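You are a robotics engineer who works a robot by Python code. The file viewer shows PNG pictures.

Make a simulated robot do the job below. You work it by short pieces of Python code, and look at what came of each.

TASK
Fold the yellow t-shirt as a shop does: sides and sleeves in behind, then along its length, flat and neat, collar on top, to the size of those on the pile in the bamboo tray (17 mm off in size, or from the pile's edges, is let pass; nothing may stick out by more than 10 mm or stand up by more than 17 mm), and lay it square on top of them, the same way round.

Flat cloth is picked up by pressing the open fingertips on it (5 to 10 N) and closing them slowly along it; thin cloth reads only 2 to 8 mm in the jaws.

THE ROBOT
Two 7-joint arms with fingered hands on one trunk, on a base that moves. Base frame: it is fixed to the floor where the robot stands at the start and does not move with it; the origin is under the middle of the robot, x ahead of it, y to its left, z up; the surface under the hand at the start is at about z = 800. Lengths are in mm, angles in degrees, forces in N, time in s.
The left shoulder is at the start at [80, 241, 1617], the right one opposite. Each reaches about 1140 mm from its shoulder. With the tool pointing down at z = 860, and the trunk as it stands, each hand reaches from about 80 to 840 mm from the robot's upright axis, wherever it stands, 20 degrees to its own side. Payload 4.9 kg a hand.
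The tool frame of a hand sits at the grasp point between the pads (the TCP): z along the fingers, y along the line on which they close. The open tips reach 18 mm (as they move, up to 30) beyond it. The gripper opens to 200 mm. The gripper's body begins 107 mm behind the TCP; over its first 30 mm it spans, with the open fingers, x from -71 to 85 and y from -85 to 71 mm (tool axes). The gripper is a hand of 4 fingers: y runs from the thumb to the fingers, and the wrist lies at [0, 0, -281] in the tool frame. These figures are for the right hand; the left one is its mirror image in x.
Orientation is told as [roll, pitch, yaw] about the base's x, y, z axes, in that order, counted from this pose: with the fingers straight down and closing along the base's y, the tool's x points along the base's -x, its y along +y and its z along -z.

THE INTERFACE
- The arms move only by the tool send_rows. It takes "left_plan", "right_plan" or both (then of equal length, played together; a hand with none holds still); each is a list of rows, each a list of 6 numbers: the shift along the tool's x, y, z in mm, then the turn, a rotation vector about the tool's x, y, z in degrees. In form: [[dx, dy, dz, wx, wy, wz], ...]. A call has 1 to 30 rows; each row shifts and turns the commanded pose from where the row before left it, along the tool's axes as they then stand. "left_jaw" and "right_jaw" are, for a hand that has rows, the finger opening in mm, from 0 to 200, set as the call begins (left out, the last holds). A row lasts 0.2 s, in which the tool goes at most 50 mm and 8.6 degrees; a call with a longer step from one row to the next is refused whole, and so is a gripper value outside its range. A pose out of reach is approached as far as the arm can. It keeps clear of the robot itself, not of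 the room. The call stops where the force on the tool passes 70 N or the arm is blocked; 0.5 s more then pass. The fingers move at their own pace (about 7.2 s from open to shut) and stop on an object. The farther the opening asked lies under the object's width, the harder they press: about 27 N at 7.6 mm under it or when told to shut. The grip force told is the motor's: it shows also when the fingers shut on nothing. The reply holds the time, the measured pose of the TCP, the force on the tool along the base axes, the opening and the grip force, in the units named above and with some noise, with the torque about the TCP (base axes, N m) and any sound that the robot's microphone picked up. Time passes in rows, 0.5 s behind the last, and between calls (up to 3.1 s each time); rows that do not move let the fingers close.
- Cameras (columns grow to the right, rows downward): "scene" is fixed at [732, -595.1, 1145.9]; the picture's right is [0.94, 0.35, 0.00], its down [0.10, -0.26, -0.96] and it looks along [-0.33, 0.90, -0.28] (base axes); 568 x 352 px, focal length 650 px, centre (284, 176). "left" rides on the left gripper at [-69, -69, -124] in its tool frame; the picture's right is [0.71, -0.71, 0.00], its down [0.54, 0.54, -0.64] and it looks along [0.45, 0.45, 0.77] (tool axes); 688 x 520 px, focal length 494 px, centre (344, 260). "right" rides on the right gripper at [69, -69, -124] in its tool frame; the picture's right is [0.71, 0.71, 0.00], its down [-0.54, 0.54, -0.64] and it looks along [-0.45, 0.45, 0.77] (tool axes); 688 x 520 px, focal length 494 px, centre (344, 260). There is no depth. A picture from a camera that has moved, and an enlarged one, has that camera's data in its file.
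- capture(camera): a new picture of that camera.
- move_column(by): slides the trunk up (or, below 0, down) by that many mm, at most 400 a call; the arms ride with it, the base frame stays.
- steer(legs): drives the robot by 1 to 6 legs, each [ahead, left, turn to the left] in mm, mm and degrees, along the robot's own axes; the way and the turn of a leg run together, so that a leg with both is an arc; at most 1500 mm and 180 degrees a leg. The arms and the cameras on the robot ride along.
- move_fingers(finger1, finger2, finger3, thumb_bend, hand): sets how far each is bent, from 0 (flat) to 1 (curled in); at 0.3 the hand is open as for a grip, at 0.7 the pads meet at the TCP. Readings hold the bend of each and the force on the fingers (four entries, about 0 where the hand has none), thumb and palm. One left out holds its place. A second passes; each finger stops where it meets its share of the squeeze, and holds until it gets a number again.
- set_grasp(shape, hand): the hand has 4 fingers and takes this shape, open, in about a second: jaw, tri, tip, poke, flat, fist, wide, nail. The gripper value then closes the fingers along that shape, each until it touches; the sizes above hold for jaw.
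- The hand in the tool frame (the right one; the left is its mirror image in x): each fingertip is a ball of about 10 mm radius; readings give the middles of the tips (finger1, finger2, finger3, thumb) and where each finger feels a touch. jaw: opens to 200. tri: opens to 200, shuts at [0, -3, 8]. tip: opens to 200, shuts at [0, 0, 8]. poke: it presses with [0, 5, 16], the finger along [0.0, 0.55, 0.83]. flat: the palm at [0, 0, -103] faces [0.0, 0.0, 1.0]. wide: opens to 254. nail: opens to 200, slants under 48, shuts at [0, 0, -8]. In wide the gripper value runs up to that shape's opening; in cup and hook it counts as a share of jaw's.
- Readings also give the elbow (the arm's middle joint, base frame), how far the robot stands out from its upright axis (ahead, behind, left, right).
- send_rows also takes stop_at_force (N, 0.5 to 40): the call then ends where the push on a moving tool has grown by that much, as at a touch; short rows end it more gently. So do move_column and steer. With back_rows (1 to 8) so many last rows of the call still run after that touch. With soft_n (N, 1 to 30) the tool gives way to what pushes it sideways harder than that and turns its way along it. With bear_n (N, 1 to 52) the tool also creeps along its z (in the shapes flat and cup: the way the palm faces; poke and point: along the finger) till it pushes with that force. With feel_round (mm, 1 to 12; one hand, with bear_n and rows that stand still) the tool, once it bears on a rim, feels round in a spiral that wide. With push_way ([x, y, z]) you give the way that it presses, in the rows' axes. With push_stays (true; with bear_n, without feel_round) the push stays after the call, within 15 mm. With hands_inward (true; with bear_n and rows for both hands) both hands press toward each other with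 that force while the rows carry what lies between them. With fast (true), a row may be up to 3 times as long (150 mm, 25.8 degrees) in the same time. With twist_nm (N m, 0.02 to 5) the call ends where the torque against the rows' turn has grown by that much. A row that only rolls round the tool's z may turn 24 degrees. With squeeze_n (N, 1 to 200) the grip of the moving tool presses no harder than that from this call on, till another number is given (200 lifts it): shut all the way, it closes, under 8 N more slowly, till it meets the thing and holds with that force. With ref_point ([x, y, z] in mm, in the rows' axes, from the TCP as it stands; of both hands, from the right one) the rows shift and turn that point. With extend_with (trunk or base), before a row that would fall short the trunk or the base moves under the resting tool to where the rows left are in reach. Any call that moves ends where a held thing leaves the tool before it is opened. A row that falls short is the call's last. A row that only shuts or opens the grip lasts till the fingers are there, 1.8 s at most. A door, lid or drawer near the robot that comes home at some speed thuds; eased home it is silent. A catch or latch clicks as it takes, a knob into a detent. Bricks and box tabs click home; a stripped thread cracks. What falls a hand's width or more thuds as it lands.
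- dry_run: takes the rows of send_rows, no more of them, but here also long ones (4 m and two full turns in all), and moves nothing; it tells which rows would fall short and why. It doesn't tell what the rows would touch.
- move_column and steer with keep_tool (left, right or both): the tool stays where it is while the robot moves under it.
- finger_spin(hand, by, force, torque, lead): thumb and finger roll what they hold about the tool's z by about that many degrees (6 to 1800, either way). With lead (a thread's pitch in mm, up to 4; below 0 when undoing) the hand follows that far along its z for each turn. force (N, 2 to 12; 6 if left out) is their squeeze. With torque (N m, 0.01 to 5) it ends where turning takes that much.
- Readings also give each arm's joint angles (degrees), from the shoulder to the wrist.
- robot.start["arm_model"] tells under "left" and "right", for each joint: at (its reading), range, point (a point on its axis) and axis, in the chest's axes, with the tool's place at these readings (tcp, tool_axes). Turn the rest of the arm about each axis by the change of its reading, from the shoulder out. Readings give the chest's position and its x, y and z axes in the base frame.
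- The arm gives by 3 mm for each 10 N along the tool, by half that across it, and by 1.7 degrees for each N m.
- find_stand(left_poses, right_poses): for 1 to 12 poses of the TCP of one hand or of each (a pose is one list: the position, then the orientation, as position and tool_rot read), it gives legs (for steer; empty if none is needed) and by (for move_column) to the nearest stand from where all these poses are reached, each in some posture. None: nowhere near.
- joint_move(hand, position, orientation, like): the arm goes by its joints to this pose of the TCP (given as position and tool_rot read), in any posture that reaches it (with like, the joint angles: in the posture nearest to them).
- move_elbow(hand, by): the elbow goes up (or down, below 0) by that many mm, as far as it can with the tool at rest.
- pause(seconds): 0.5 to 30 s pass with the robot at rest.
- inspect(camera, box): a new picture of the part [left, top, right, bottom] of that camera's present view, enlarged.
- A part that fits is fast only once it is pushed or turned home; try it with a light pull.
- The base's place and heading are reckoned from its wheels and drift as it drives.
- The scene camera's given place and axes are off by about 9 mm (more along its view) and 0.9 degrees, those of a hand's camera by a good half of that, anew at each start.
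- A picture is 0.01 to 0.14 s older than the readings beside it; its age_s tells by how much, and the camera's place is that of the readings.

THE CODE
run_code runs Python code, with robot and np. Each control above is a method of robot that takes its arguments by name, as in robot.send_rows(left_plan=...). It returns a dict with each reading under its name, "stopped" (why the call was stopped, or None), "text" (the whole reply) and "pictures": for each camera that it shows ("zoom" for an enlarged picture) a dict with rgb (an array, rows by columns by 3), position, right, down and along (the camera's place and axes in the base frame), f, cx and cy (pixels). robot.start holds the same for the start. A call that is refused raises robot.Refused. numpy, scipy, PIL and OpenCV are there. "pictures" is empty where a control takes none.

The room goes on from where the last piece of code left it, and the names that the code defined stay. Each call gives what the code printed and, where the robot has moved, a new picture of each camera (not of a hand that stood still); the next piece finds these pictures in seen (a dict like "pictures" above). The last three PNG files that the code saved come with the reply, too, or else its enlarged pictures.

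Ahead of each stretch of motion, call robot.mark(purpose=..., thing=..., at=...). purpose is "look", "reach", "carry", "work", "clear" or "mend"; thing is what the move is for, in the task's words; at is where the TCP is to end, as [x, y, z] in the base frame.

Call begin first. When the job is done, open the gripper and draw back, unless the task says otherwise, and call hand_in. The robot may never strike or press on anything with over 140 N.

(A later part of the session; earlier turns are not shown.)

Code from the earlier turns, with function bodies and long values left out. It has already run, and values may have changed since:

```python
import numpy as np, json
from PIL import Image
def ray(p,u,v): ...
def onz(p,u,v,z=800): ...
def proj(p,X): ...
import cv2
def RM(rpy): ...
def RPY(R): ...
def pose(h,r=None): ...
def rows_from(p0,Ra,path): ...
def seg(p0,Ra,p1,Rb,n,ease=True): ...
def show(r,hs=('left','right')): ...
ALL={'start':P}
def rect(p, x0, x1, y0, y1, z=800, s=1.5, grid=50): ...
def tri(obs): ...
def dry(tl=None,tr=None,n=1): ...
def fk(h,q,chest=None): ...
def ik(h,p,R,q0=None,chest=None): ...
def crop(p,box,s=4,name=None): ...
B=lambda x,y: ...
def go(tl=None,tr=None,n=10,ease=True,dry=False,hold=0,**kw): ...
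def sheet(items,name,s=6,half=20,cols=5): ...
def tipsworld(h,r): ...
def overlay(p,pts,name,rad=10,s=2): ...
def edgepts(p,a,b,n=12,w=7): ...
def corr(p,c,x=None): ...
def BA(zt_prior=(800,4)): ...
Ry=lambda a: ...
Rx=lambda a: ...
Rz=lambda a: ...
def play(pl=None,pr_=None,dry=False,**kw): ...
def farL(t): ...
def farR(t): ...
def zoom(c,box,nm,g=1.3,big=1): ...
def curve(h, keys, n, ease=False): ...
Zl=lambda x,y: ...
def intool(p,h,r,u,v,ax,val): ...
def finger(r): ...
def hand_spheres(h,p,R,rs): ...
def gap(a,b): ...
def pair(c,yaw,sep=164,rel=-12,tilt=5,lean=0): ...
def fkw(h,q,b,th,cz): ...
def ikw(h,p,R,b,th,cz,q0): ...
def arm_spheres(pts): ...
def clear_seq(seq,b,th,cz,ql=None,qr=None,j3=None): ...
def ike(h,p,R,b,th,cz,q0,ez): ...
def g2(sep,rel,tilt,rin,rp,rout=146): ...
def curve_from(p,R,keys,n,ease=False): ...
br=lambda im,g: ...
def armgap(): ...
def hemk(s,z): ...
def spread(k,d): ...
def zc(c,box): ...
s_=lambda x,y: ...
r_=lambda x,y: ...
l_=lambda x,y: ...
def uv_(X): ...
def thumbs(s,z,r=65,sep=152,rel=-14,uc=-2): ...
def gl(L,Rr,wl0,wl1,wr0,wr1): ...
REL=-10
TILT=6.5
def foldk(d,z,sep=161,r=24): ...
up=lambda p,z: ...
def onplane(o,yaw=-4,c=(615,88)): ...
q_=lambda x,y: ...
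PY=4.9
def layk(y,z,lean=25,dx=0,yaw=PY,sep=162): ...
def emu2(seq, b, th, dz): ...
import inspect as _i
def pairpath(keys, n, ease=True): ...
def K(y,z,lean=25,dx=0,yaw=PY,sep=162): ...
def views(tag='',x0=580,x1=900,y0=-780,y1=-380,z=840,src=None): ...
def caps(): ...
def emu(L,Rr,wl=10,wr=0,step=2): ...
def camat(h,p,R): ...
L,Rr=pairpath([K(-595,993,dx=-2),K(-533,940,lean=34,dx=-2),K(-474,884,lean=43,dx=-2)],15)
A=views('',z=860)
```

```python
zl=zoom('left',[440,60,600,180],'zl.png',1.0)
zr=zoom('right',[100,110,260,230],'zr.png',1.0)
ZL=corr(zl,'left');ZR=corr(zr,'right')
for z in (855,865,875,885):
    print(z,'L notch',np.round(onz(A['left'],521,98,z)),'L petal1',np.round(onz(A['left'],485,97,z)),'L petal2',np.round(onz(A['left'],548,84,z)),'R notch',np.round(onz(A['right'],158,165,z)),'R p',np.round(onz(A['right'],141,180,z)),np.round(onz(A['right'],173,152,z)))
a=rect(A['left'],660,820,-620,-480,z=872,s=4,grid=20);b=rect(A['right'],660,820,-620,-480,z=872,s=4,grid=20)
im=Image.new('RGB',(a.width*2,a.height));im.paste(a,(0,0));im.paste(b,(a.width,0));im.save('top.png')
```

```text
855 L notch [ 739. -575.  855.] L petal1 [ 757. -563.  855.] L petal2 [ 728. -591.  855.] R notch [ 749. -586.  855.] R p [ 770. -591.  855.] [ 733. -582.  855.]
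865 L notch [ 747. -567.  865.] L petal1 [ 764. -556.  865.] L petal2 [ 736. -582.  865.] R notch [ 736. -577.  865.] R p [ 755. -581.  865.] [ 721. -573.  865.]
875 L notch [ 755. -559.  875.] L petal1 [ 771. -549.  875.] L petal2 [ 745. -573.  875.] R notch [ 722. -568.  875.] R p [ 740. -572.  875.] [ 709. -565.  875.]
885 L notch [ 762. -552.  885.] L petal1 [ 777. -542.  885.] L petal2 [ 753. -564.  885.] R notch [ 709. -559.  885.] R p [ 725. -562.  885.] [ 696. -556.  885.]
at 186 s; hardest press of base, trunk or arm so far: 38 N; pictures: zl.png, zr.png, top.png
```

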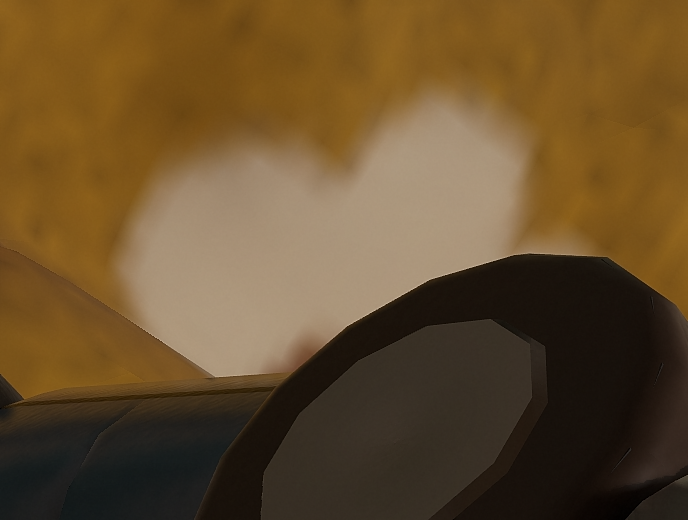

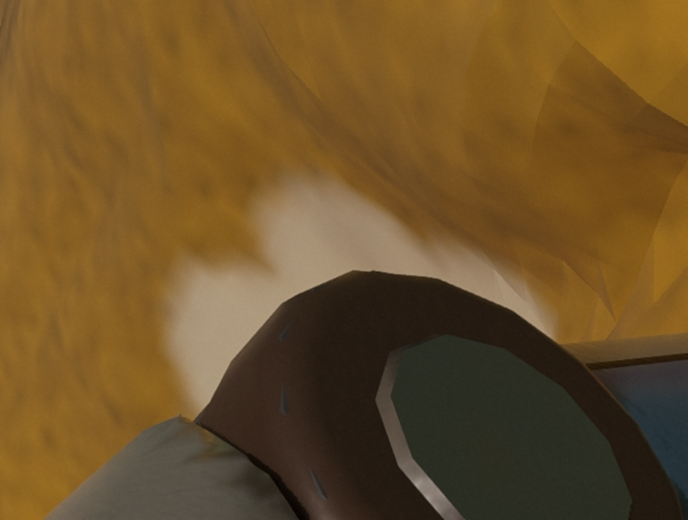

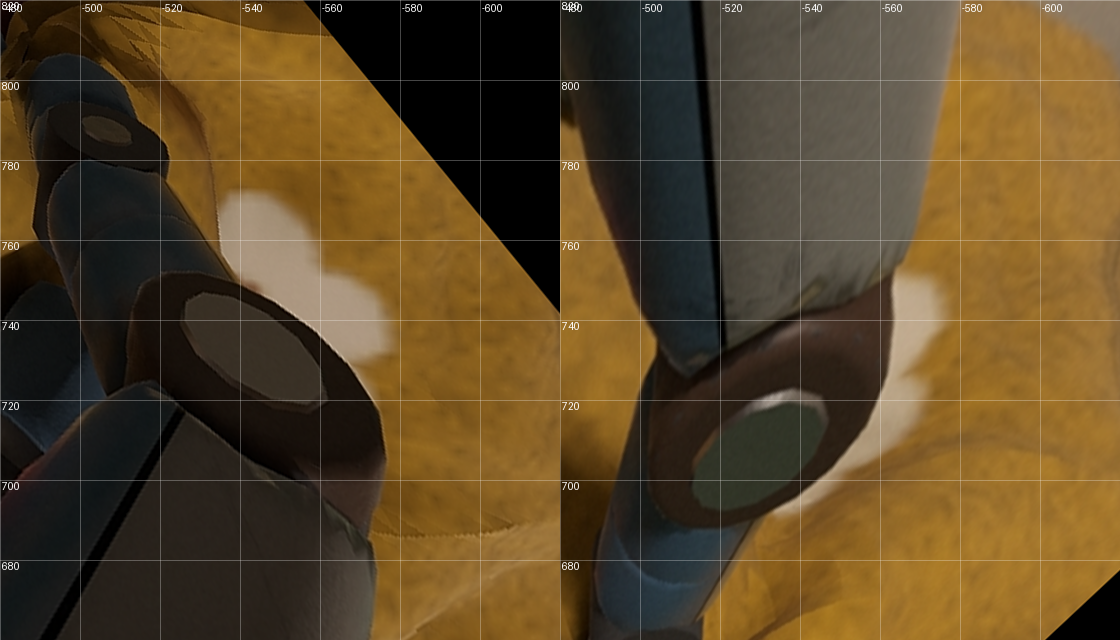

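```python
L,Rr=pairpath([K(-474,884,lean=43,dx=-2),K(-451,872,lean=44,dx=3)],6)
r=play(L,Rr)
armgap()
A=views('',z=860,src=caps())
zl=zoom('left',[400,0,688,220],'zl.png',1.4)
zr=zoom('right',[0,0,380,290],'zr.png',1.3)
```

```text
t 188.5 stopped None
left pos [808.1, -444.2, 871.9] rot [-44.6, -2.7, -6.9] F [-0.9, -4.2, -0.6] w 9.4 gf 8.9 ff [0.0, 0.0, 0.1, 0.1, 0.0, 0.1] 
   tips [[-115.8, 0.1, 6.5], [-0.2, 2.4, 5.5], [115.8, 0.0, 7.1], [0.6, -19.2, 8.2]] q [65.0, 33.8, -63.4, 66.1, 71.2, -61.7, 107.3]
right pos [646.3, -459.0, 873.1] rot [-43.2, -11.6, 2.3] F [0.7, 2.3, 1.6] w 0.0 gf 9.2 ff [0.1, 0.0, 0.0, 0.0, 0.0, 0.0] 
   tips [[116.6, 0.3, 7.4], [0.1, 11.8, 7.9], [-115.1, -0.1, 6.6], [0.2, -8.0, 9.6]] q [-43.1, 60.1, -98.4, 24.0, 37.8, -74.0, -45.5]
gaps: Larm 80 Rarm 453 hands 7 elbows [486.0, -10.0, 1157.0] [250.0, -366.0, 1290.0] chest [-3.2, -154.4, 1517.8]
at 189 s; hardest press of base, trunk or arm so far: 38 N; pictures: scene, right, left, top.png, zl.png, zr.png
```

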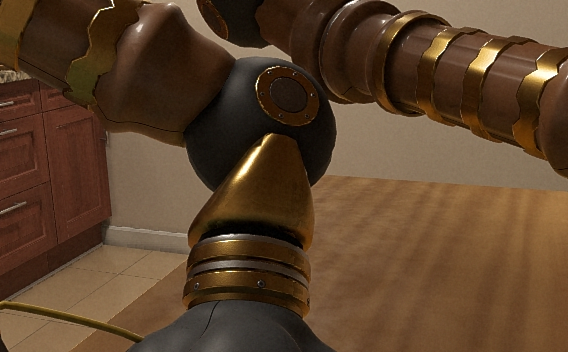

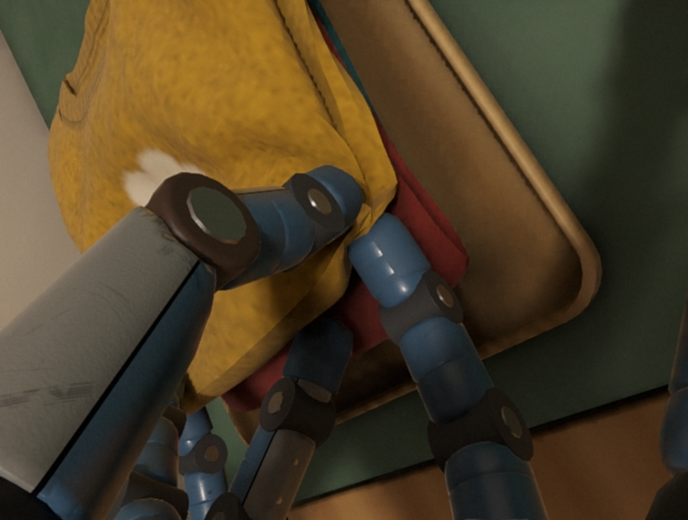

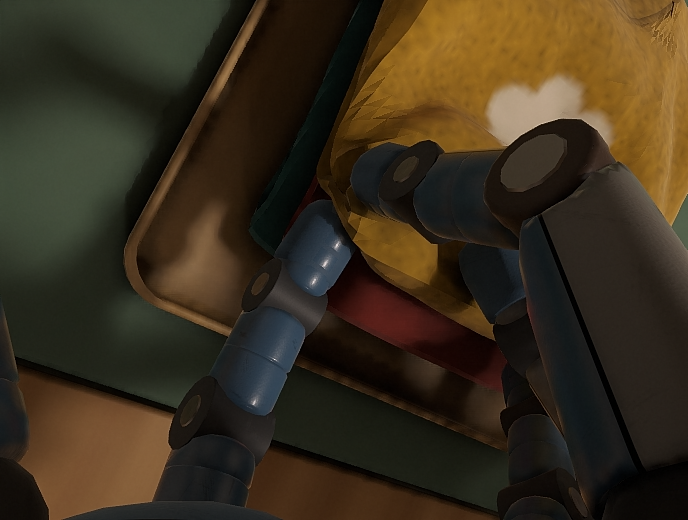

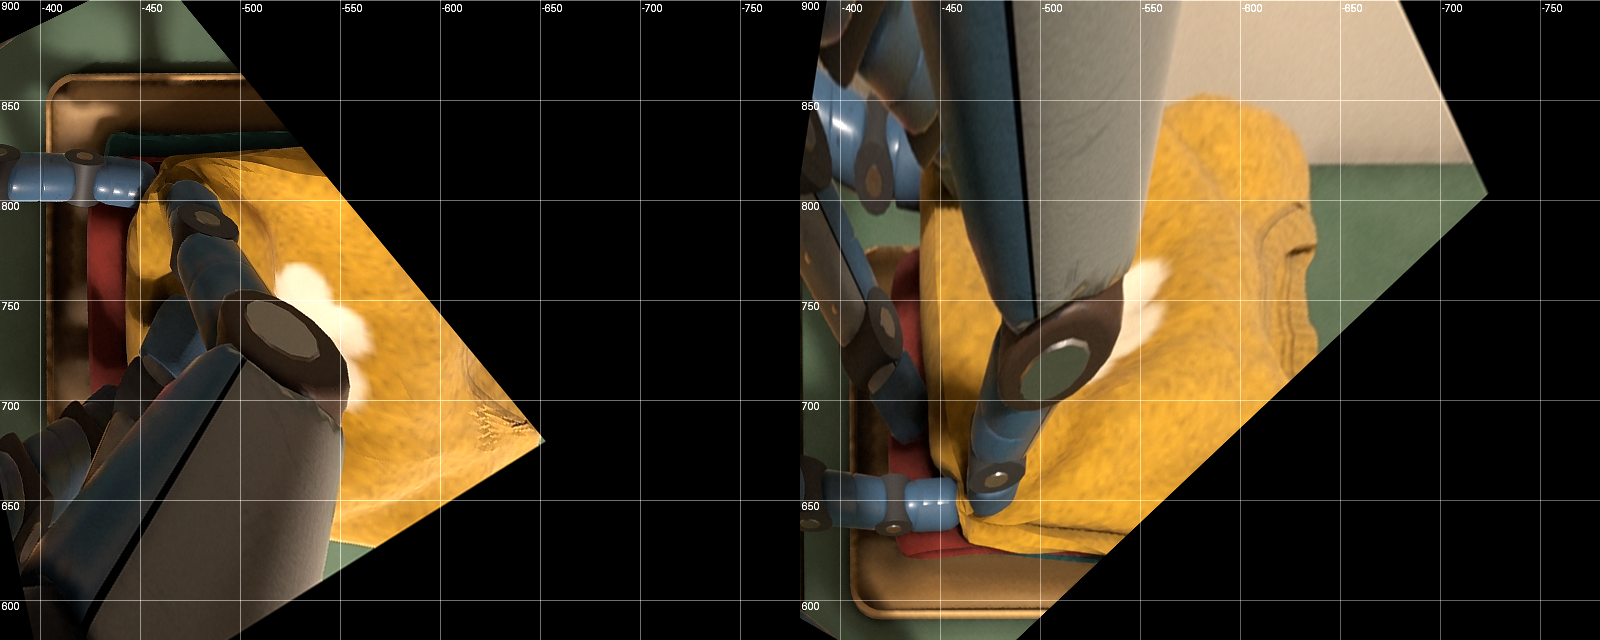

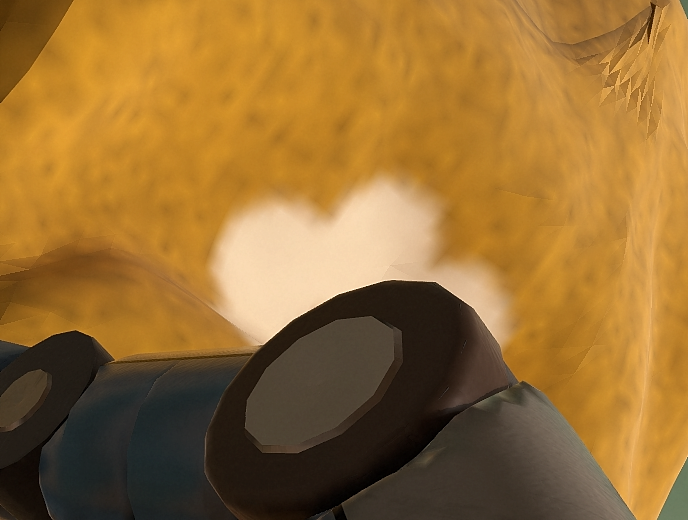

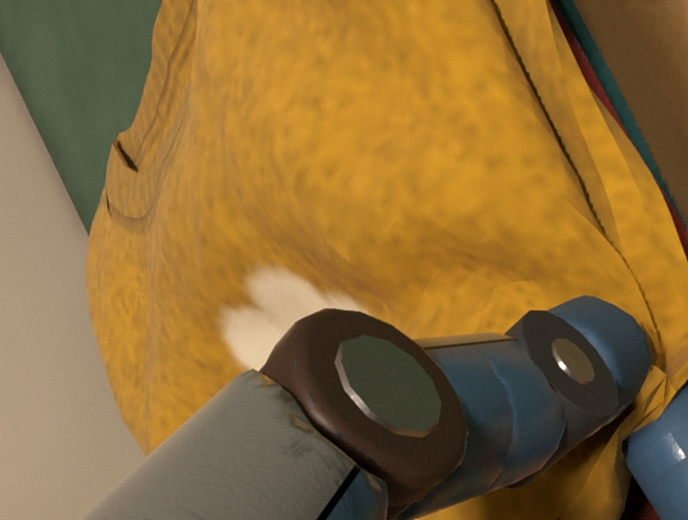

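```python
print(type(ALL), len(ALL))
try:
    print(list(ALL.keys())[:40] if isinstance(ALL,dict) else type(ALL[0]))
except Exception as e: print(e)
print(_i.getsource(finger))
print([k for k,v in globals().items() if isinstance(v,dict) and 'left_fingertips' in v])
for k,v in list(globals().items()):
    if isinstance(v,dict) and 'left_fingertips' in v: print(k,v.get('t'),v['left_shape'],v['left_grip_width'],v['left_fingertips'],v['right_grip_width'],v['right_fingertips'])
for sp in (115,130,146):
    for w in (10,24,36):
        print(sp,w,round(gap(hand_spheres('left',*pose('left'),[sp,w/2+10]*2),hand_spheres('right',*pose('right'),[sp,w/2+10]*2))),end=' | ')
    print()
print(tipsworld('left') if True else '',tipsworld('right'))
```

```text
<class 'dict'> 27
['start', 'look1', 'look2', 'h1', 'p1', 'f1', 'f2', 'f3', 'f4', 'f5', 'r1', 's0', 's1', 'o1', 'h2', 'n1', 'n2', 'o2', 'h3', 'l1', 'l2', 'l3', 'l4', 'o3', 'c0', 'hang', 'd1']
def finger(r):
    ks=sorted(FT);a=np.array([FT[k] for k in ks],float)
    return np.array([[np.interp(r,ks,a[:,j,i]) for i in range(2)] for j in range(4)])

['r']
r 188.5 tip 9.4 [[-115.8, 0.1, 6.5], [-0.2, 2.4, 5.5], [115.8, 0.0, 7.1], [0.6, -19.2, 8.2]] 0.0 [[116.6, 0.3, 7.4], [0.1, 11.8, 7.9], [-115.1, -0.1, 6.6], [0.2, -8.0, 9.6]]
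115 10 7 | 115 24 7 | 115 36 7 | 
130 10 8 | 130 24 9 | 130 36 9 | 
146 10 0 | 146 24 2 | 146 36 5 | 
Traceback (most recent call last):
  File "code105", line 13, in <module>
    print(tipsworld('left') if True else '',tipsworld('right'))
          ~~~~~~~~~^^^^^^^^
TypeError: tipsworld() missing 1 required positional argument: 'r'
at 189 s; hardest press of base, trunk or arm so far: 38 N; pictures: none, as the robot has not moved
```

```python
k0=K(-451,872,lean=44,dx=3)
def KK(y,z,lean,sep): return [727,y,z,PY,sep,lean]
L1,R1=pairpath([k0,KK(-446,875,44,167)],5,ease=False)
L2,R2=pairpath([KK(-446,875,44,167),KK(-412,884,43,174),KK(-385,925,38,190),KK(-400,1000,32,215)],16,ease=True)
L=L1+L2;Rr=R1+R2
print([round(gap(hand_spheres('left',*l,[s_,min(36,10+5.5*i)/2+10]*2),hand_spheres('right',*rr,[s_,min(36,5.5*i)/2+10]*2))) for s_ in (115,146) for i,(l,rr) in enumerate(zip(L,Rr))])
emu(L,Rr,36,36,step=4)
play(L,Rr,dry=True)
```

```text
[5, 5, 5, 4, 4, 4, 4, 4, 4, 4, 5, 5, 6, 8, 10, 13, 13, 12, 11, 11, 11, 0, 2, 3, 4, 6, 7, 8, 7, 7, 7, 6, 6, 6, 7, 8, 10, 12, 15, 16, 17, 18]
3 err [4, 8] Larm 73 Rarm 165 hands 4 lowest 833 835 armlow 1045 1038 [ 64.  35. -63.  64.  72. -62. 106.] [-51.  59. -95.  11.  40. -69. -50.]
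7 err [7, 8] Larm 68 Rarm 160 hands 4 lowest 836 837 armlow 1042 1052 [ 66.  34. -63.  65.  72. -63. 106.] [-52.  60. -94.  11.  40. -70. -50.]
11 err [10, 6] Larm 68 Rarm 168 hands 5 lowest 850 852 armlow 1057 1067 [ 70.  34. -64.  68.  70. -67. 108.] [-45.  61. -95.  26.  38. -77. -45.]
15 err [7, 7] Larm 90 Rarm 184 hands 13 lowest 901 900 armlow 1125 1129 [ 72.  38. -65.  75.  66. -73. 116.] [-34.  64. -95.  47.  39. -86. -42.]
19 err [4, 9] Larm 114 Rarm 206 hands 11 lowest 958 954 armlow 1152 1190 [ 69.  43. -65.  78.  66. -78. 125.] [-26.  66. -93.  61.  41. -91. -42.]
20 err [7, 6] Larm 124 Rarm 206 hands 11 lowest 967 963 armlow 1157 1206 [ 69.  44. -65.  78.  66. -79. 126.] [-24.  67. -93.  63.  41. -92. -42.]
every row is in reach
left fingertips at the last pose, as now bent (base frame): [[949.0, -408.0, 994.0], [834.0, -391.0, 994.0], [719.0, -381.0, 994.0], [831.0, -412.0, 1004.0]]
right fingertips at the last pose, as now bent (base frame): [[507.0, -411.0, 972.0], [623.0, -402.0, 987.0], [735.0, -413.0, 1016.0], [621.0, -420.0, 996.0]]
at 189 s; hardest press of base, trunk or arm so far: 38 N; pictures: scene
```

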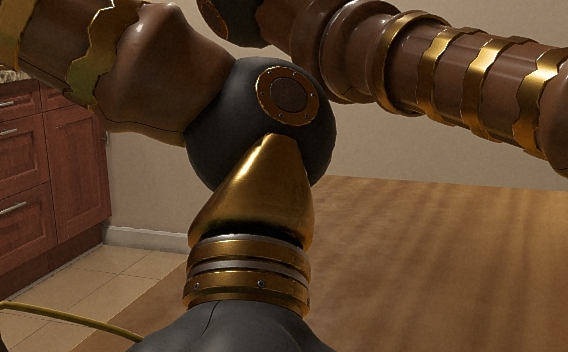

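```python
robot.mark(purpose='clear',thing='folded yellow t-shirt',at=[727,-400,1000])
L1,R1=pairpath([k0,KK(-450,873,44,163),KK(-444,875,44,167)],7,ease=False)
r=play(L1,R1,left_jaw=40,right_jaw=36)
A=views('',z=860,src=caps())
```

```text
t 192.0 stopped None
left pos [805.1, -438.6, 873.6] rot [-44.3, -1.7, -7.6] F [-10.0, -6.8, -2.9] w 39.9 gf 0.1 ff [9.9, 0.1, 0.0, 0.1, 0.0, 0.0] 
   tips [[-141.0, -0.6, -9.1], [0.0, 30.4, 8.0], [146.0, 0.2, -12.6], [-0.2, -29.5, 8.1]] q [65.2, 34.1, -63.3, 65.9, 71.7, -63.3, 107.2]
right pos [643.7, -450.2, 874.5] rot [-43.2, -11.5, 1.8] F [2.1, 3.8, 0.9] w 36.3 gf 0.1 ff [0.0, 0.1, 0.0, 0.0, 0.0, 0.0] 
   tips [[146.8, 0.1, -13.3], [-0.8, 28.8, 7.9], [-146.0, 0.8, -13.5], [0.2, -28.1, 8.4]] q [-44.4, 60.0, -97.6, 22.9, 38.1, -74.5, -45.4]
at 192 s; hardest press of base, trunk or arm so far: 38 N; pictures: scene, right, left, top.png
```

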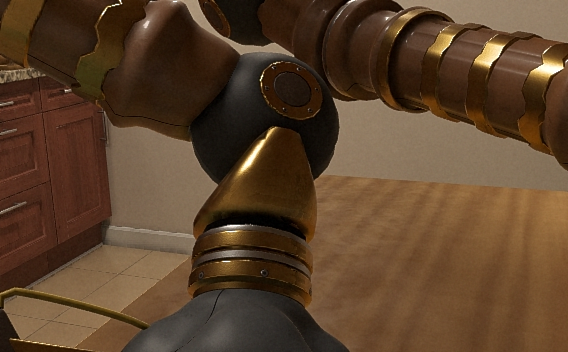

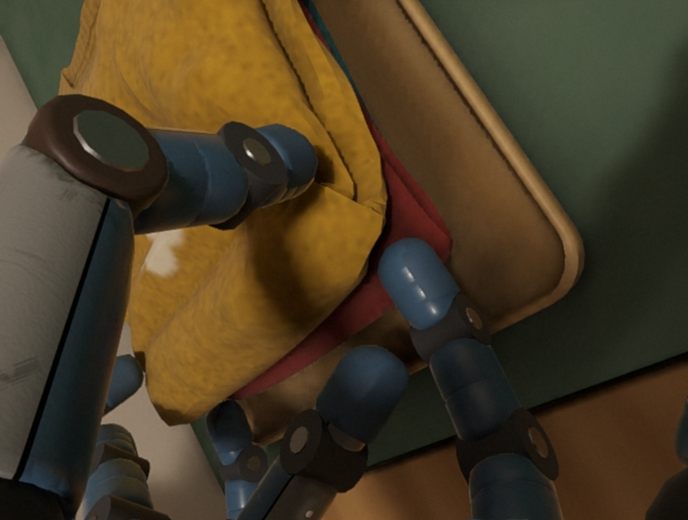

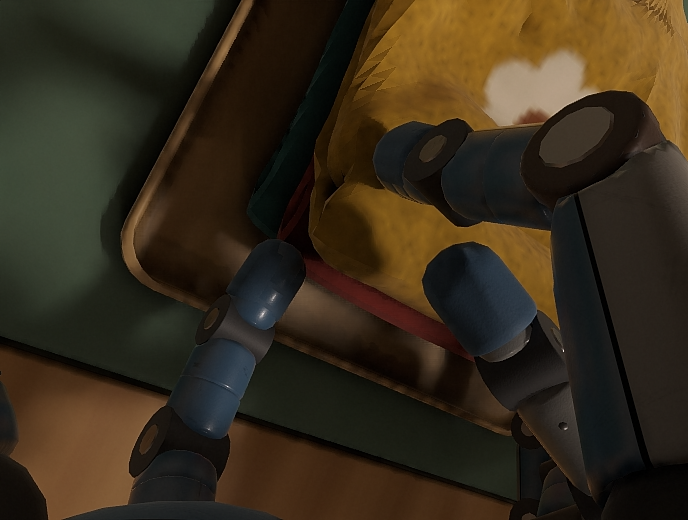

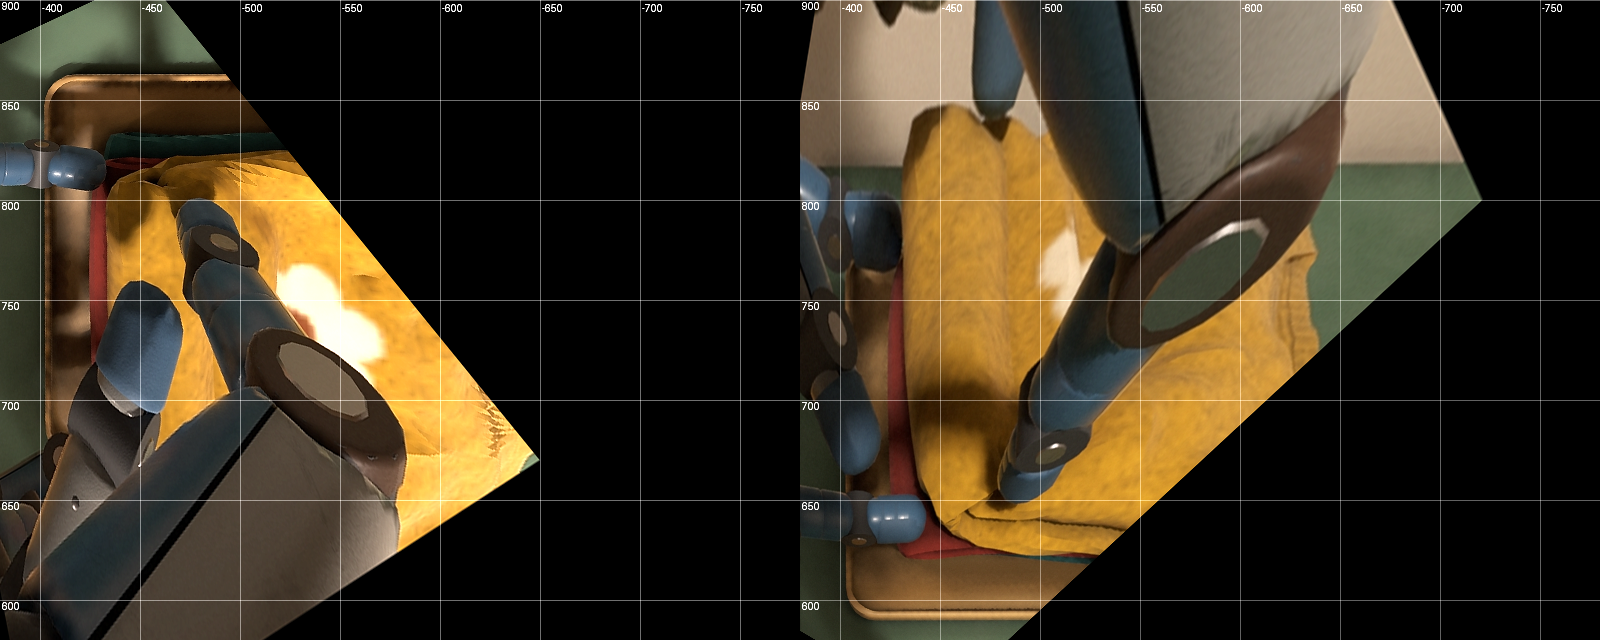

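```python
def KX(x,y,z,lean,sep): return [x,y,z,PY,sep,lean]
L,Rr=pairpath([KX(725,-444,875,44,165),KX(715,-434,882,44,169),KX(704,-418,915,40,176),KX(690,-425,1000,30,200)],16,ease=False)
print([round(gap(hand_spheres('left',*l,[146,30]*2),hand_spheres('right',*rr,[146,28]*2))) for l,rr in zip(L,Rr)])
print('left max x',[round(float((lambda H:(H[:,0]+H[:,3]).max())(hand_spheres('left',*l,[146,30]*2)))) for l in [pose('left')]+L])
robot.mark(purpose='clear',thing='folded yellow t-shirt',at=[690,-425,1000])
r=play(L,Rr)
A=views('',z=860,src=caps())
```

```text
[8, 8, 8, 8, 7, 7, 7, 7, 6, 6, 6, 6, 6, 8, 10, 12]
left max x [962, 962, 961, 959, 958, 956, 955, 953, 952, 950, 949, 948, 947, 946, 946, 946, 946]
t 196.5 stopped None
left pos [792.5, -414.7, 1000.8] rot [-30.6, 0.2, -6.1] F [-1.8, -2.3, -0.6] w 39.9 gf 0.1 ff [2.5, 0.1, 0.0, 0.0, 0.0, 0.0] 
   tips [[-151.9, -0.7, -19.5], [0.0, 30.4, 8.0], [146.0, 0.2, -12.6], [-0.2, -29.5, 8.1]] q [69.8, 40.4, -67.5, 87.8, 59.9, -81.1, 134.1]
right pos [590.3, -434.6, 999.8] rot [-28.8, -10.8, -0.4] F [1.2, 3.6, 2.1] w 36.3 gf 0.1 ff [0.0, 0.0, 0.1, 0.0, 0.0, 0.0] 
   tips [[146.8, 0.1, -13.3], [-0.8, 28.8, 7.9], [-146.0, 0.8, -13.5], [0.2, -28.1, 8.4]] q [-15.9, 68.8, -98.4, 74.9, 44.3, -92.1, -37.6]
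at 196 s; hardest press of base, trunk or arm so far: 38 N; pictures: scene, right, left, top.png
```

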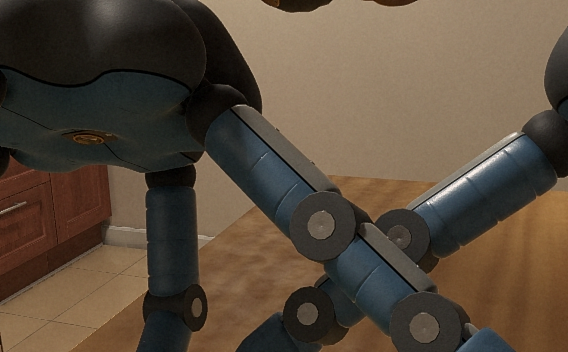

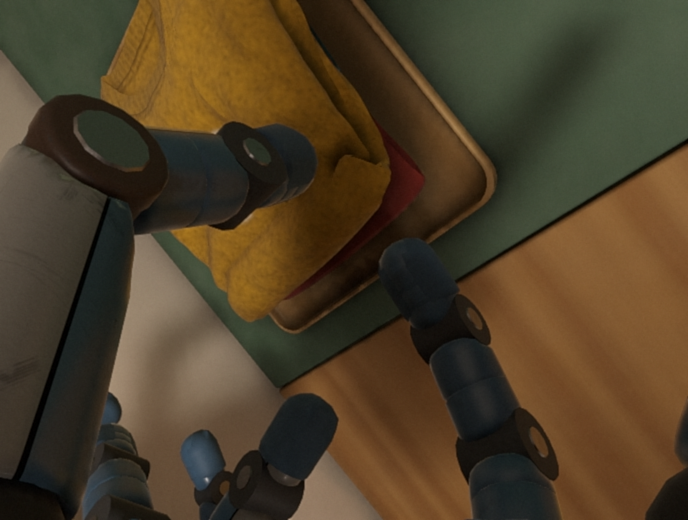

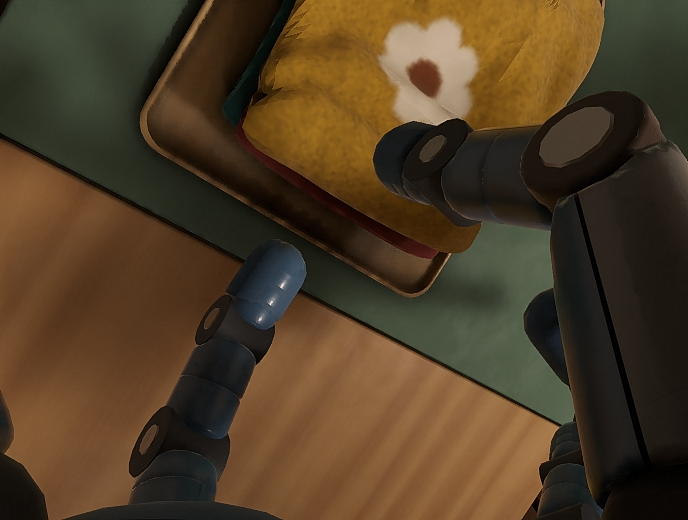

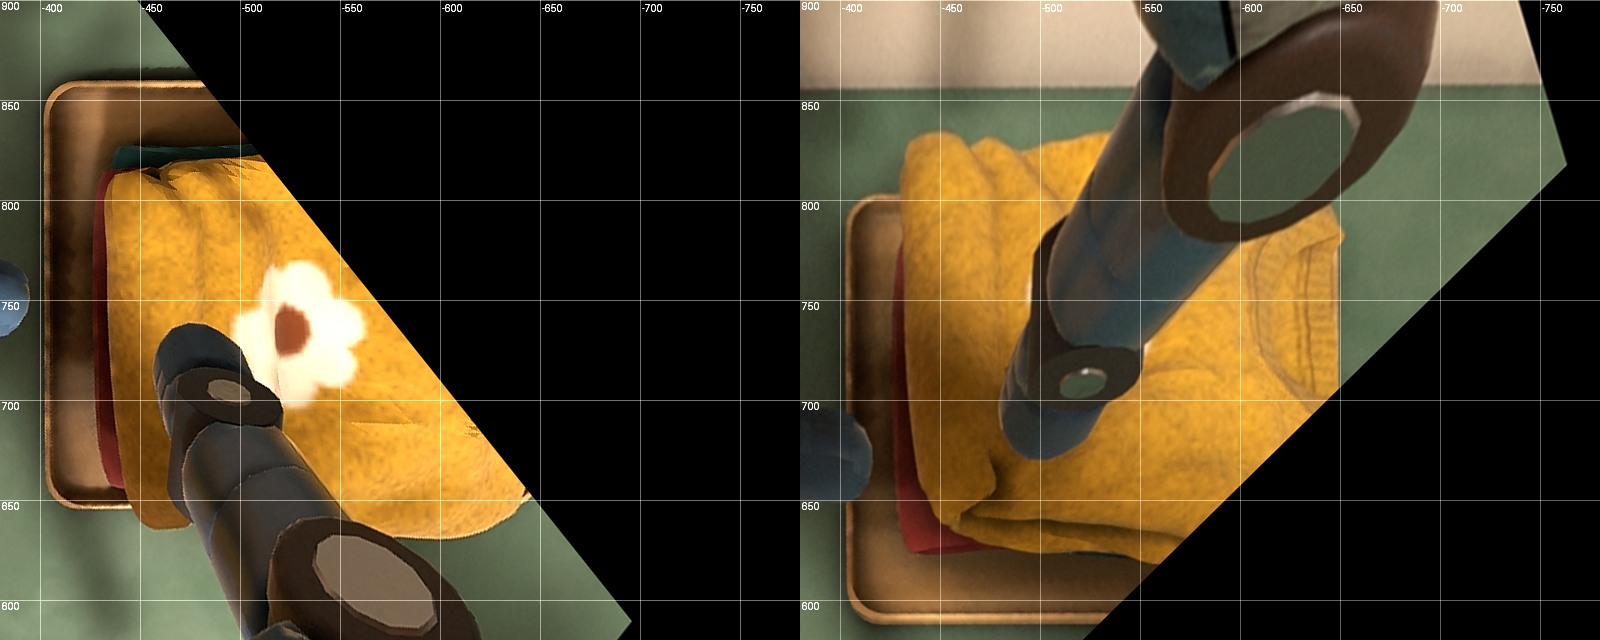

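```python
from scipy import ndimage as ndi
def many(c,n=4):
    ps=[robot.capture(camera=c)['pictures'][c] for _ in range(n)]
    p=dict(ps[-1]);p['rgb']=np.mean([q['rgb'].astype(float) for q in ps],0).astype('f4');return corr(p,c)
def warp(p,x0,x1,y0,y1,z,s):
    W=int((y1-y0)*s);H=int((x1-x0)*s)
    Y=y1-(np.arange(W)+.5)/s;X=x1-(np.arange(H)+.5)/s
    XX,YY=np.meshgrid(X,Y,indexing='ij')
    D=np.stack([XX,YY,np.full_like(XX,z)],-1)-np.array(p['position'])
    a=D@np.array(p['along']);a[a<1]=1e-3
    u=p['cx']+p['f']*(D@np.array(p['right']))/a-.5;v=p['cy']+p['f']*(D@np.array(p['down']))/a-.5
    return cv2.remap(np.ascontiguousarray(p['rgb']).astype('f4'),u.astype('f4'),v.astype('f4'),cv2.INTER_LINEAR)
def ymask(im):
    R_,G_,B_=im[...,0],im[...,1],im[...,2]
    return ((R_>25)&(G_>0.55*R_)&(G_<0.85*R_)&(B_<0.30*R_))|((R_>100)&(G_>0.8*R_)&(B_>0.6*R_)&(B_<0.92*R_))
def sweep(pairs,x0=620,x1=840,y0=-670,y1=-410,zs=np.arange(838,892,1.0),s=1.5,win=7):
    C=[]
    for z in zs:
        num=0;den=0
        for a,b in pairs:
            ia=warp(a,x0,x1,y0,y1,z,s);ib=warp(b,x0,x1,y0,y1,z,s)
            m=(ymask(ia)&ymask(ib)).astype('f4');m=ndi.binary_erosion(m,iterations=2).astype('f4')
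            def hp(i):
                g=np.log(i[...,0]+i[...,1]+5);gm=lambda q,sg:ndi.gaussian_filter(q*m,sg)/(ndi.gaussian_filter(m,sg)+1e-4)
                return (gm(g,1.0)-gm(g,4))*m
            ga,gb=hp(ia),hp(ib);G=lambda q:ndi.gaussian_filter(q,win)
            c=G(ga*gb)/np.sqrt(G(ga*ga)*G(gb*gb)+1e-12);w=G(m)*m
            num=num+c*w;den=den+w
        C.append(np.where(den>0.4,num/(den+1e-6),-1))
    C=np.array(C);return zs[C.argmax(0)],C.max(0),(x0,x1,y0,y1,s)
def table(Hm,Cm,g,step=15,thr=0.45):
    x0,x1,y0,y1,s=g;ys=np.arange(y1-15,y0,-step);print('     '+' '.join('%4d'%y for y in ys))
    for x in np.arange(x1-10,x0,-step):
        i=int((x1-x)*s);print('%4d '%x+' '.join(('%4d'%Hm[i,int((y1-y)*s)] if Cm[i,int((y1-y)*s)]>thr else '   .') for y in ys))
V1={c:many(c) for c in ['left','right']}
Hm,Cm,g=sweep([(V1['left'],V1['right'])]);table(Hm,Cm,g,thr=0.3)
zl=zoom('left',[200,0,620,290],'zl.png',1.7)
zr=zoom('right',[80,0,520,340],'zr.png',1.7)
```

```text
-425 -440 -455 -470 -485 -500 -515 -530 -545 -560 -575 -590 -605 -620 -635 -650 -665
 830    .    .    .    .    .    .    .    .    .    .    .    .    .    .    .    .    .
 815    .    .    .    .  841    .    .    .    .    .    .    .    .    .    .    .    .
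 800    .  872  881  874  874  867  864    .    .    .    .    .    .    .    .    .    .
 785    .  886  879    .  843  845  885    .    .    .    .    .    .    .    .    .    .
 770    .  856  879  884  885    .    .    .    .    .    .    .    .    .    .    .    .
 755    .  850    .    .  838    .    .    .    .    .    .    .    .    .    .    .    .
 740    .  880  876    .  852    .    .    .    .    .  852    .    .    .    .    .    .
 725    .  877    .    .    .    .    .    .    .  861  877    .    .    .    .    .    .
 710    .    .  854    .    .    .    .    .    .  863  876  875    .    .    .    .    .
 695    .  846  838    .    .    .    .    .  851  879  878  875  841    .    .    .    .
 680    .  858    .    .    .    .    .  875  845  879  853  872    .    .    .    .    .
 665    .    .  891    .    .    .    .    .  879    .  840  870  870    .    .    .    .
 650    .    .  874    .    .    .    .    .    .    .  875  870    .    .    .    .    .
 635    .    .    .    .    .    .    .    .    .    .  849    .    .    .    .    .    .
at 196 s; hardest press of base, trunk or arm so far: 38 N; pictures: zl.png, zr.png
```

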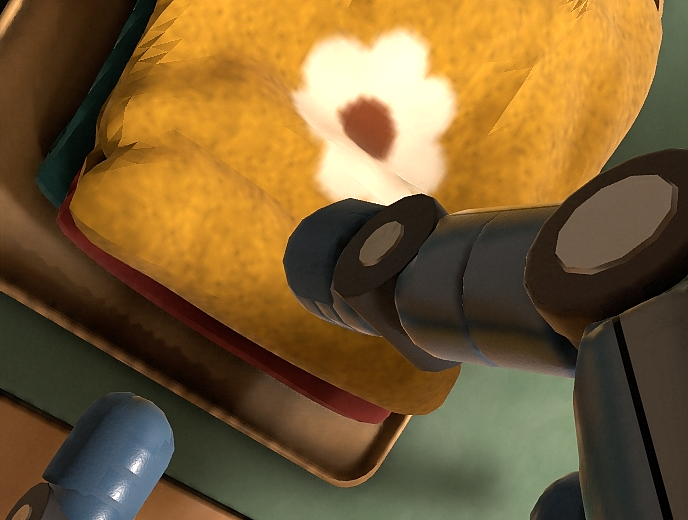

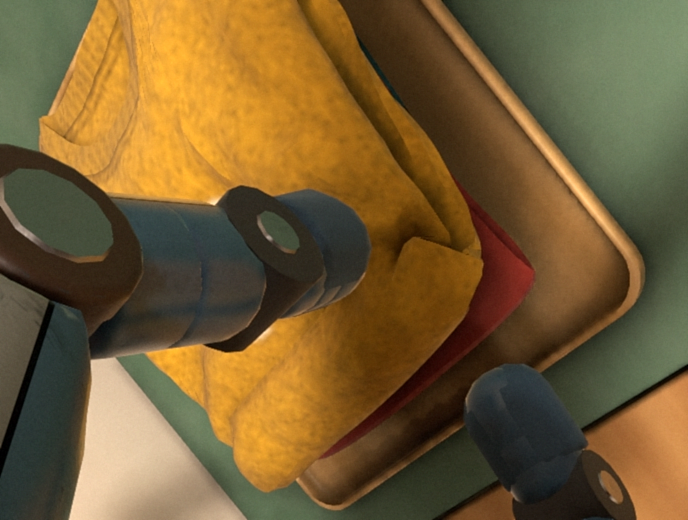

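```python
HRn=hand_spheres('right',*pose('right'),[146,28]*2)
print([round(gap(hand_spheres('left',*pose('left'),[a,b]*2),HRn)) for a,b in [(146,30),(135,55),(122,80),(110,110)]])
TL1=(np.array([735,-545,1030.]),Rx(-22)@RM([0,0,-38]))
TL2=(np.array([731,-575,985.]),Rx(-12)@RM([0,0,-43]))
TR1=(np.array([470,-520,975.]),Ry(-8)@RM([0,0,-45]))
L=curve('left',[(np.array([785,-450,1020.]),Rx(-28)@RM([0,0,-15])),TL1],16,True)
Rr=curve('right',[(np.array([510,-470,990.]),Rx(-14)@Ry(-9)@RM([0,0,-22])),TR1],16,True)
print([round(gap(hand_spheres('left',*l,[110]*4),hand_spheres('right',*rr,[146,28+2.8*i]*2))) for i,(l,rr) in enumerate(zip(L,Rr))])
print('left max x',[round(float((lambda H:(H[:,0]+H[:,3]).max())(hand_spheres('left',*l,[110]*4)))) for l in [pose('left')]+L])
play(L,Rr,dry=True)
for h,t in (('left',TL1),('left',TL2),('right',TR1)):
    c=camat(h,*t);print(h,np.round(c['position']),[tuple(int(v) for v in proj(c,X)) for X in [(683,-652,860),(785,-652,860),(640,-625,860),(825,-622,860),(638,-430,860),(812,-430,860)]])
emu(L,Rr,200,100,step=4)
```

```text
[14, 15, 14, 14]
[19, 24, 30, 38, 48, 59, 70, 79, 91, 98, 96, 94, 92, 90, 89, 89]
left max x [915, 915, 915, 915, 914, 913, 911, 908, 903, 896, 888, 878, 868, 858, 849, 841, 834]
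every row is in reach
left fingertips at the last pose, as now bent (base frame): [[855.0, -625.0, 1083.0], [754.0, -526.0, 1014.0], [620.0, -457.0, 1008.0], [717.0, -570.0, 1031.0]]
right fingertips at the last pose, as now bent (base frame): [[366.0, -416.0, 973.0], [491.0, -500.0, 970.0], [570.0, -623.0, 1002.0], [451.0, -539.0, 964.0]]
left [ 747. -588. 1181.] [(438, 0), (265, -23), (499, 57), (193, 23), (447, 342), (205, 322)]
left [ 734. -645. 1127.] [(449, -14), (232, -22), (527, 50), (155, 43), (471, 357), (215, 352)]
right [ 356. -520. 1084.] [(177, 325), (204, 387), (200, 292), (242, 406), (467, 290), (435, 400)]
3 err [7, 6] Larm 176 Rarm 215 hands 38 lowest 938 955 armlow 1145 1213 [ 68.  42. -67.  87.  59. -81. 132.] [ -9.  66. -97.  81.  45. -91. -32.]
7 err [2, 8] Larm 229 Rarm 244 hands 80 lowest 952 947 armlow 1150 1226 [ 66.  43. -69.  89.  56. -80. 131.] [  3.  62. -95.  91.  45. -89. -26.]
11 err [6, 6] Larm 242 Rarm 237 hands 110 lowest 968 946 armlow 1172 1223 [ 59.  47. -71.  88.  56. -80. 126.] [ 11.  57. -92.  94.  48. -88. -20.]
15 err [2, 9] Larm 238 Rarm 224 hands 99 lowest 979 948 armlow 1189 1206 [ 53.  50. -73.  86.  55. -80. 123.] [ 17.  54. -89.  94.  50. -86. -17.]
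at 196 s; hardest press of base, trunk or arm so far: 38 N; pictures: scene
```

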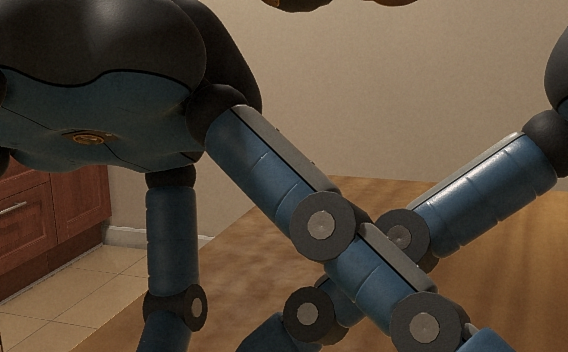

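```python
robot.mark(purpose='reach',thing='folded yellow t-shirt, to press it flat',at=[731,-535,885])
r=robot.set_grasp(shape='jaw',hand='left');show(r,('left',))
TLa=(np.array([762,-535,1030.]),Rx(-27)@RM([0,0,-31]))
TLb=(np.array([735,-585,1025.]),Rx(-22)@RM([0,0,-41]))
TRa=(np.array([492,-485,985.]),Rx(-6)@Ry(-8)@RM([0,0,-36]))
TRb=(np.array([470,-525,975.]),Ry(-8)@RM([0,0,-45]))
L=curve('left',[TLa],13,True);Rr=curve('right',[TRa],13,True)
r=play(L,Rr,right_jaw=200)
Va={c:many(c) for c in ['left','right']}
L=curve('left',[TLb],6,True);Rr=curve('right',[TRb],6,True)
r=play(L,Rr)
Vb={c:many(c) for c in ['left','right']}
Hm,Cm,g=sweep([(Va['left'],Vb['left'])],win=5);table(Hm,Cm,g,thr=0.4)
A=views('',z=865,src=caps())
```

```text
t 197.4 stopped None
left pos [793.2, -414.3, 1001.1] rot [-30.6, 0.1, -5.9] F [-0.1, -2.0, 0.2] w 192.8 gf 0.0 ff [0.0, 0.1, 0.0, 0.0, 0.0, 0.1] 
   tips [[-110.9, 0.1, 8.4], [0.3, 109.2, 9.4], [111.2, 0.2, 8.2], [0.6, -108.3, 8.9]] q [69.8, 40.4, -67.5, 87.9, 59.8, -81.1, 134.2]
t 200.6 stopped None
left pos [762.2, -534.8, 1030.0] rot [-23.7, -13.6, -28.0] F [0.5, -2.6, 0.2] w 199.9 gf 0.1 ff [0.0, 0.1, 0.1, 0.0, 0.0, 0.0] 
   tips [[-109.6, -0.3, 7.7], [0.1, 110.0, 8.3], [109.8, -0.5, 7.9], [-0.4, -110.2, 7.8]] q [56.5, 47.6, -70.7, 87.0, 56.1, -76.9, 125.1]
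right pos [492.1, -484.7, 985.3] rot [-0.2, -10.0, -35.4] F [-2.0, 2.6, 0.2] w 199.5 gf 0.1 ff [0.0, 0.1, 0.1, 0.0, 0.0, 0.0] 
   tips [[146.8, 0.1, -13.3], [-0.4, 110.3, 8.1], [-146.0, 0.8, -13.5], [-0.1, -109.8, 8.5]] q [10.3, 57.2, -91.3, 95.1, 47.4, -88.6, -17.9]
t 202.1 stopped None
left pos [734.0, -585.8, 1024.6] rot [-16.7, -14.0, -39.0] F [-0.3, -0.8, 0.3] w 199.9 gf 0.0 ff [0.1, 0.0, 0.0, 0.1, 0.1, 0.0] 
   tips [[-109.6, -0.3, 7.7], [0.1, 110.0, 8.3], [109.8, -0.5, 7.9], [-0.4, -110.2, 7.8]] q [48.0, 52.0, -72.6, 82.6, 55.6, -77.8, 122.1]
right pos [469.7, -525.3, 974.7] rot [5.9, -5.5, -45.3] F [0.2, 1.9, 0.0] w 199.5 gf 0.0 ff [0.0, 0.0, 0.1, 0.1, 0.0, 0.0] 
   tips [[146.8, 0.1, -13.3], [-0.4, 110.3, 8.1], [-146.0, 0.8, -13.5], [-0.1, -109.8, 8.5]] q [18.4, 54.1, -90.1, 95.9, 50.4, -86.0, -16.7]
     -425 -440 -455 -470 -485 -500 -515 -530 -545 -560 -575 -590 -605 -620 -635 -650 -665
 830    .    .    .    .    .    .    .    .    .  840  838  865  865  864  853    .    .
 815    .  860    .  870  874  867  868  872  873  873  873  871  868  863  857    .    .
 800    .  879  881  877    .  870  863  866  871  875  872  868  866  861  856    .    .
 785    .  878  880  879  885  875  863  862  869  875  872  867  864  861  852    .    .
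 770    .    .  878  877    .    .    .    .  867  873  875  871  866  860  848  847    .
 755    .  870  879  877  870    .    .    .    .  875  875  872  868  854  848  848    .
 740    .    .  880  877    .    .    .    .  860  876  877  875  870  851  848  848    .
 725    .    .  881  877  872    .  870    .  859  877  878  874  868    .  847  848    .
 710    .    .  882  879  871  853    .  865    .  875  877  875  870  863  856    .    .
 695    .  847  884  878  873  878  876  873  875  878  878  875  872  863  860  855  850
 680    .    .  882  879  876  877  872  880  881  880  877  874  872  867  861  857    .
 665    .    .  879  882  873  874  874  882  878  878  875  871  870  864  859  854    .
 650    .    .    .  874    .  872  876  875  874  878  875  872  869  863  857    .    .
 635    .    .    .    .    .    .    .    .    .    .    .    .  862  858    .    .    .
at 202 s; hardest press of base, trunk or arm so far: 38 N; pictures: scene, right, left, top.png
```

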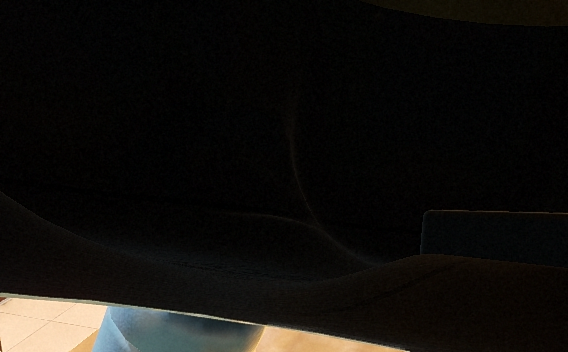

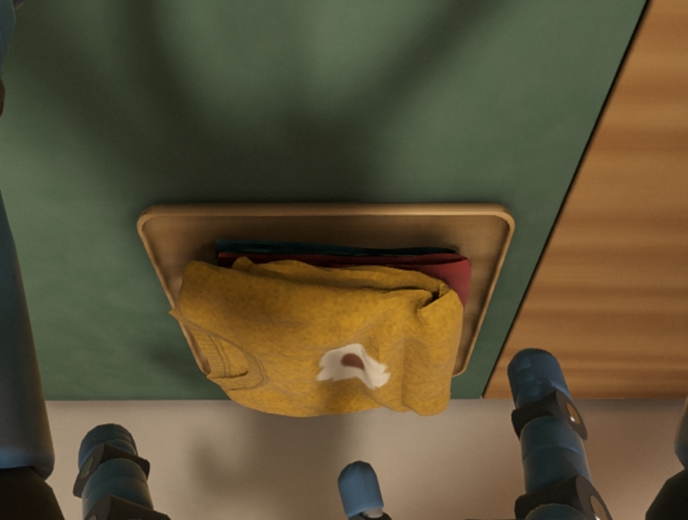

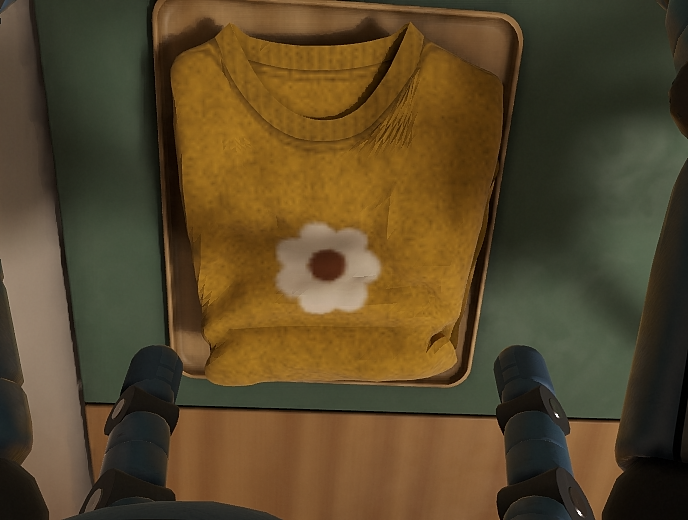

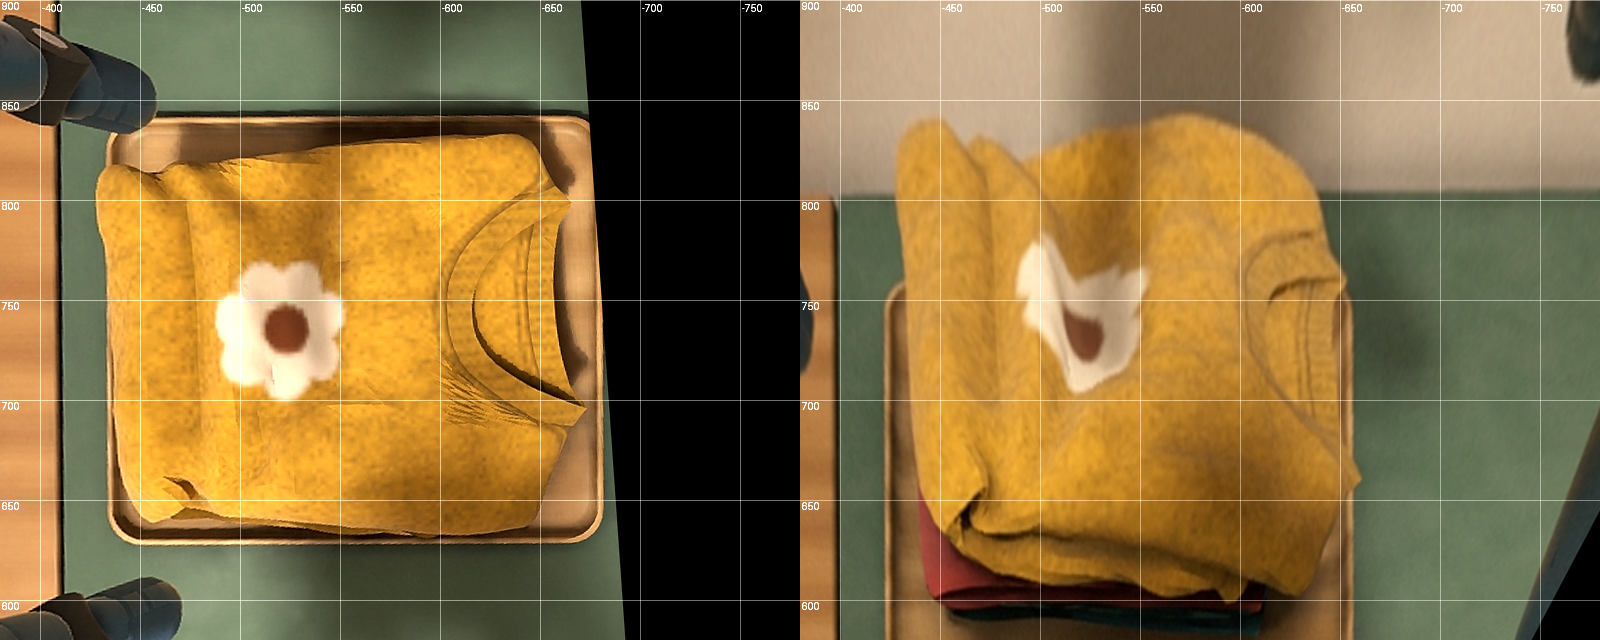

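```python
ALL['va']=Va;ALL['vb']=Vb
zr=zoom('right',[150,200,500,440],'zr.png',1.7);ZR=corr(zr,'right')
im=Image.open('zr.png').rotate(180);im=im.resize((im.width*2,im.height*2),Image.BICUBIC);im.save('zr.png');print(zr['rgb'].shape)
zl=zoom('left',[140,0,540,410],'zl.png',1.6,big=2);ZL=corr(zl,'left');print(zl['rgb'].shape)
pa=Va['left'];Image.fromarray(np.clip(pa['rgb']*1.6,0,255).astype('u1')).save('va.png')
print(np.round(Va['left']['position']),np.round(Vb['left']['position']),np.round(Vb['right']['position']))
print('near tip',tri([(Vb['left'],411,23),(Vb['right'],170,312)]))
print('far tip',tri([(Vb['left'],231,24),(Vb['right'],207,376)]))
```

```text
(520, 688, 3)
(520, 688, 3)
[ 785. -563. 1183.] [ 740. -630. 1175.] [ 358. -526. 1083.]
near tip (array([ 692.3, -675.1,  841.3]), [1.1, 1.1])
far tip (array([ 802.6, -667.5,  840. ]), [0.6, 0.6])
at 202 s; hardest press of base, trunk or arm so far: 38 N; pictures: zr.png, zl.png, va.png
```

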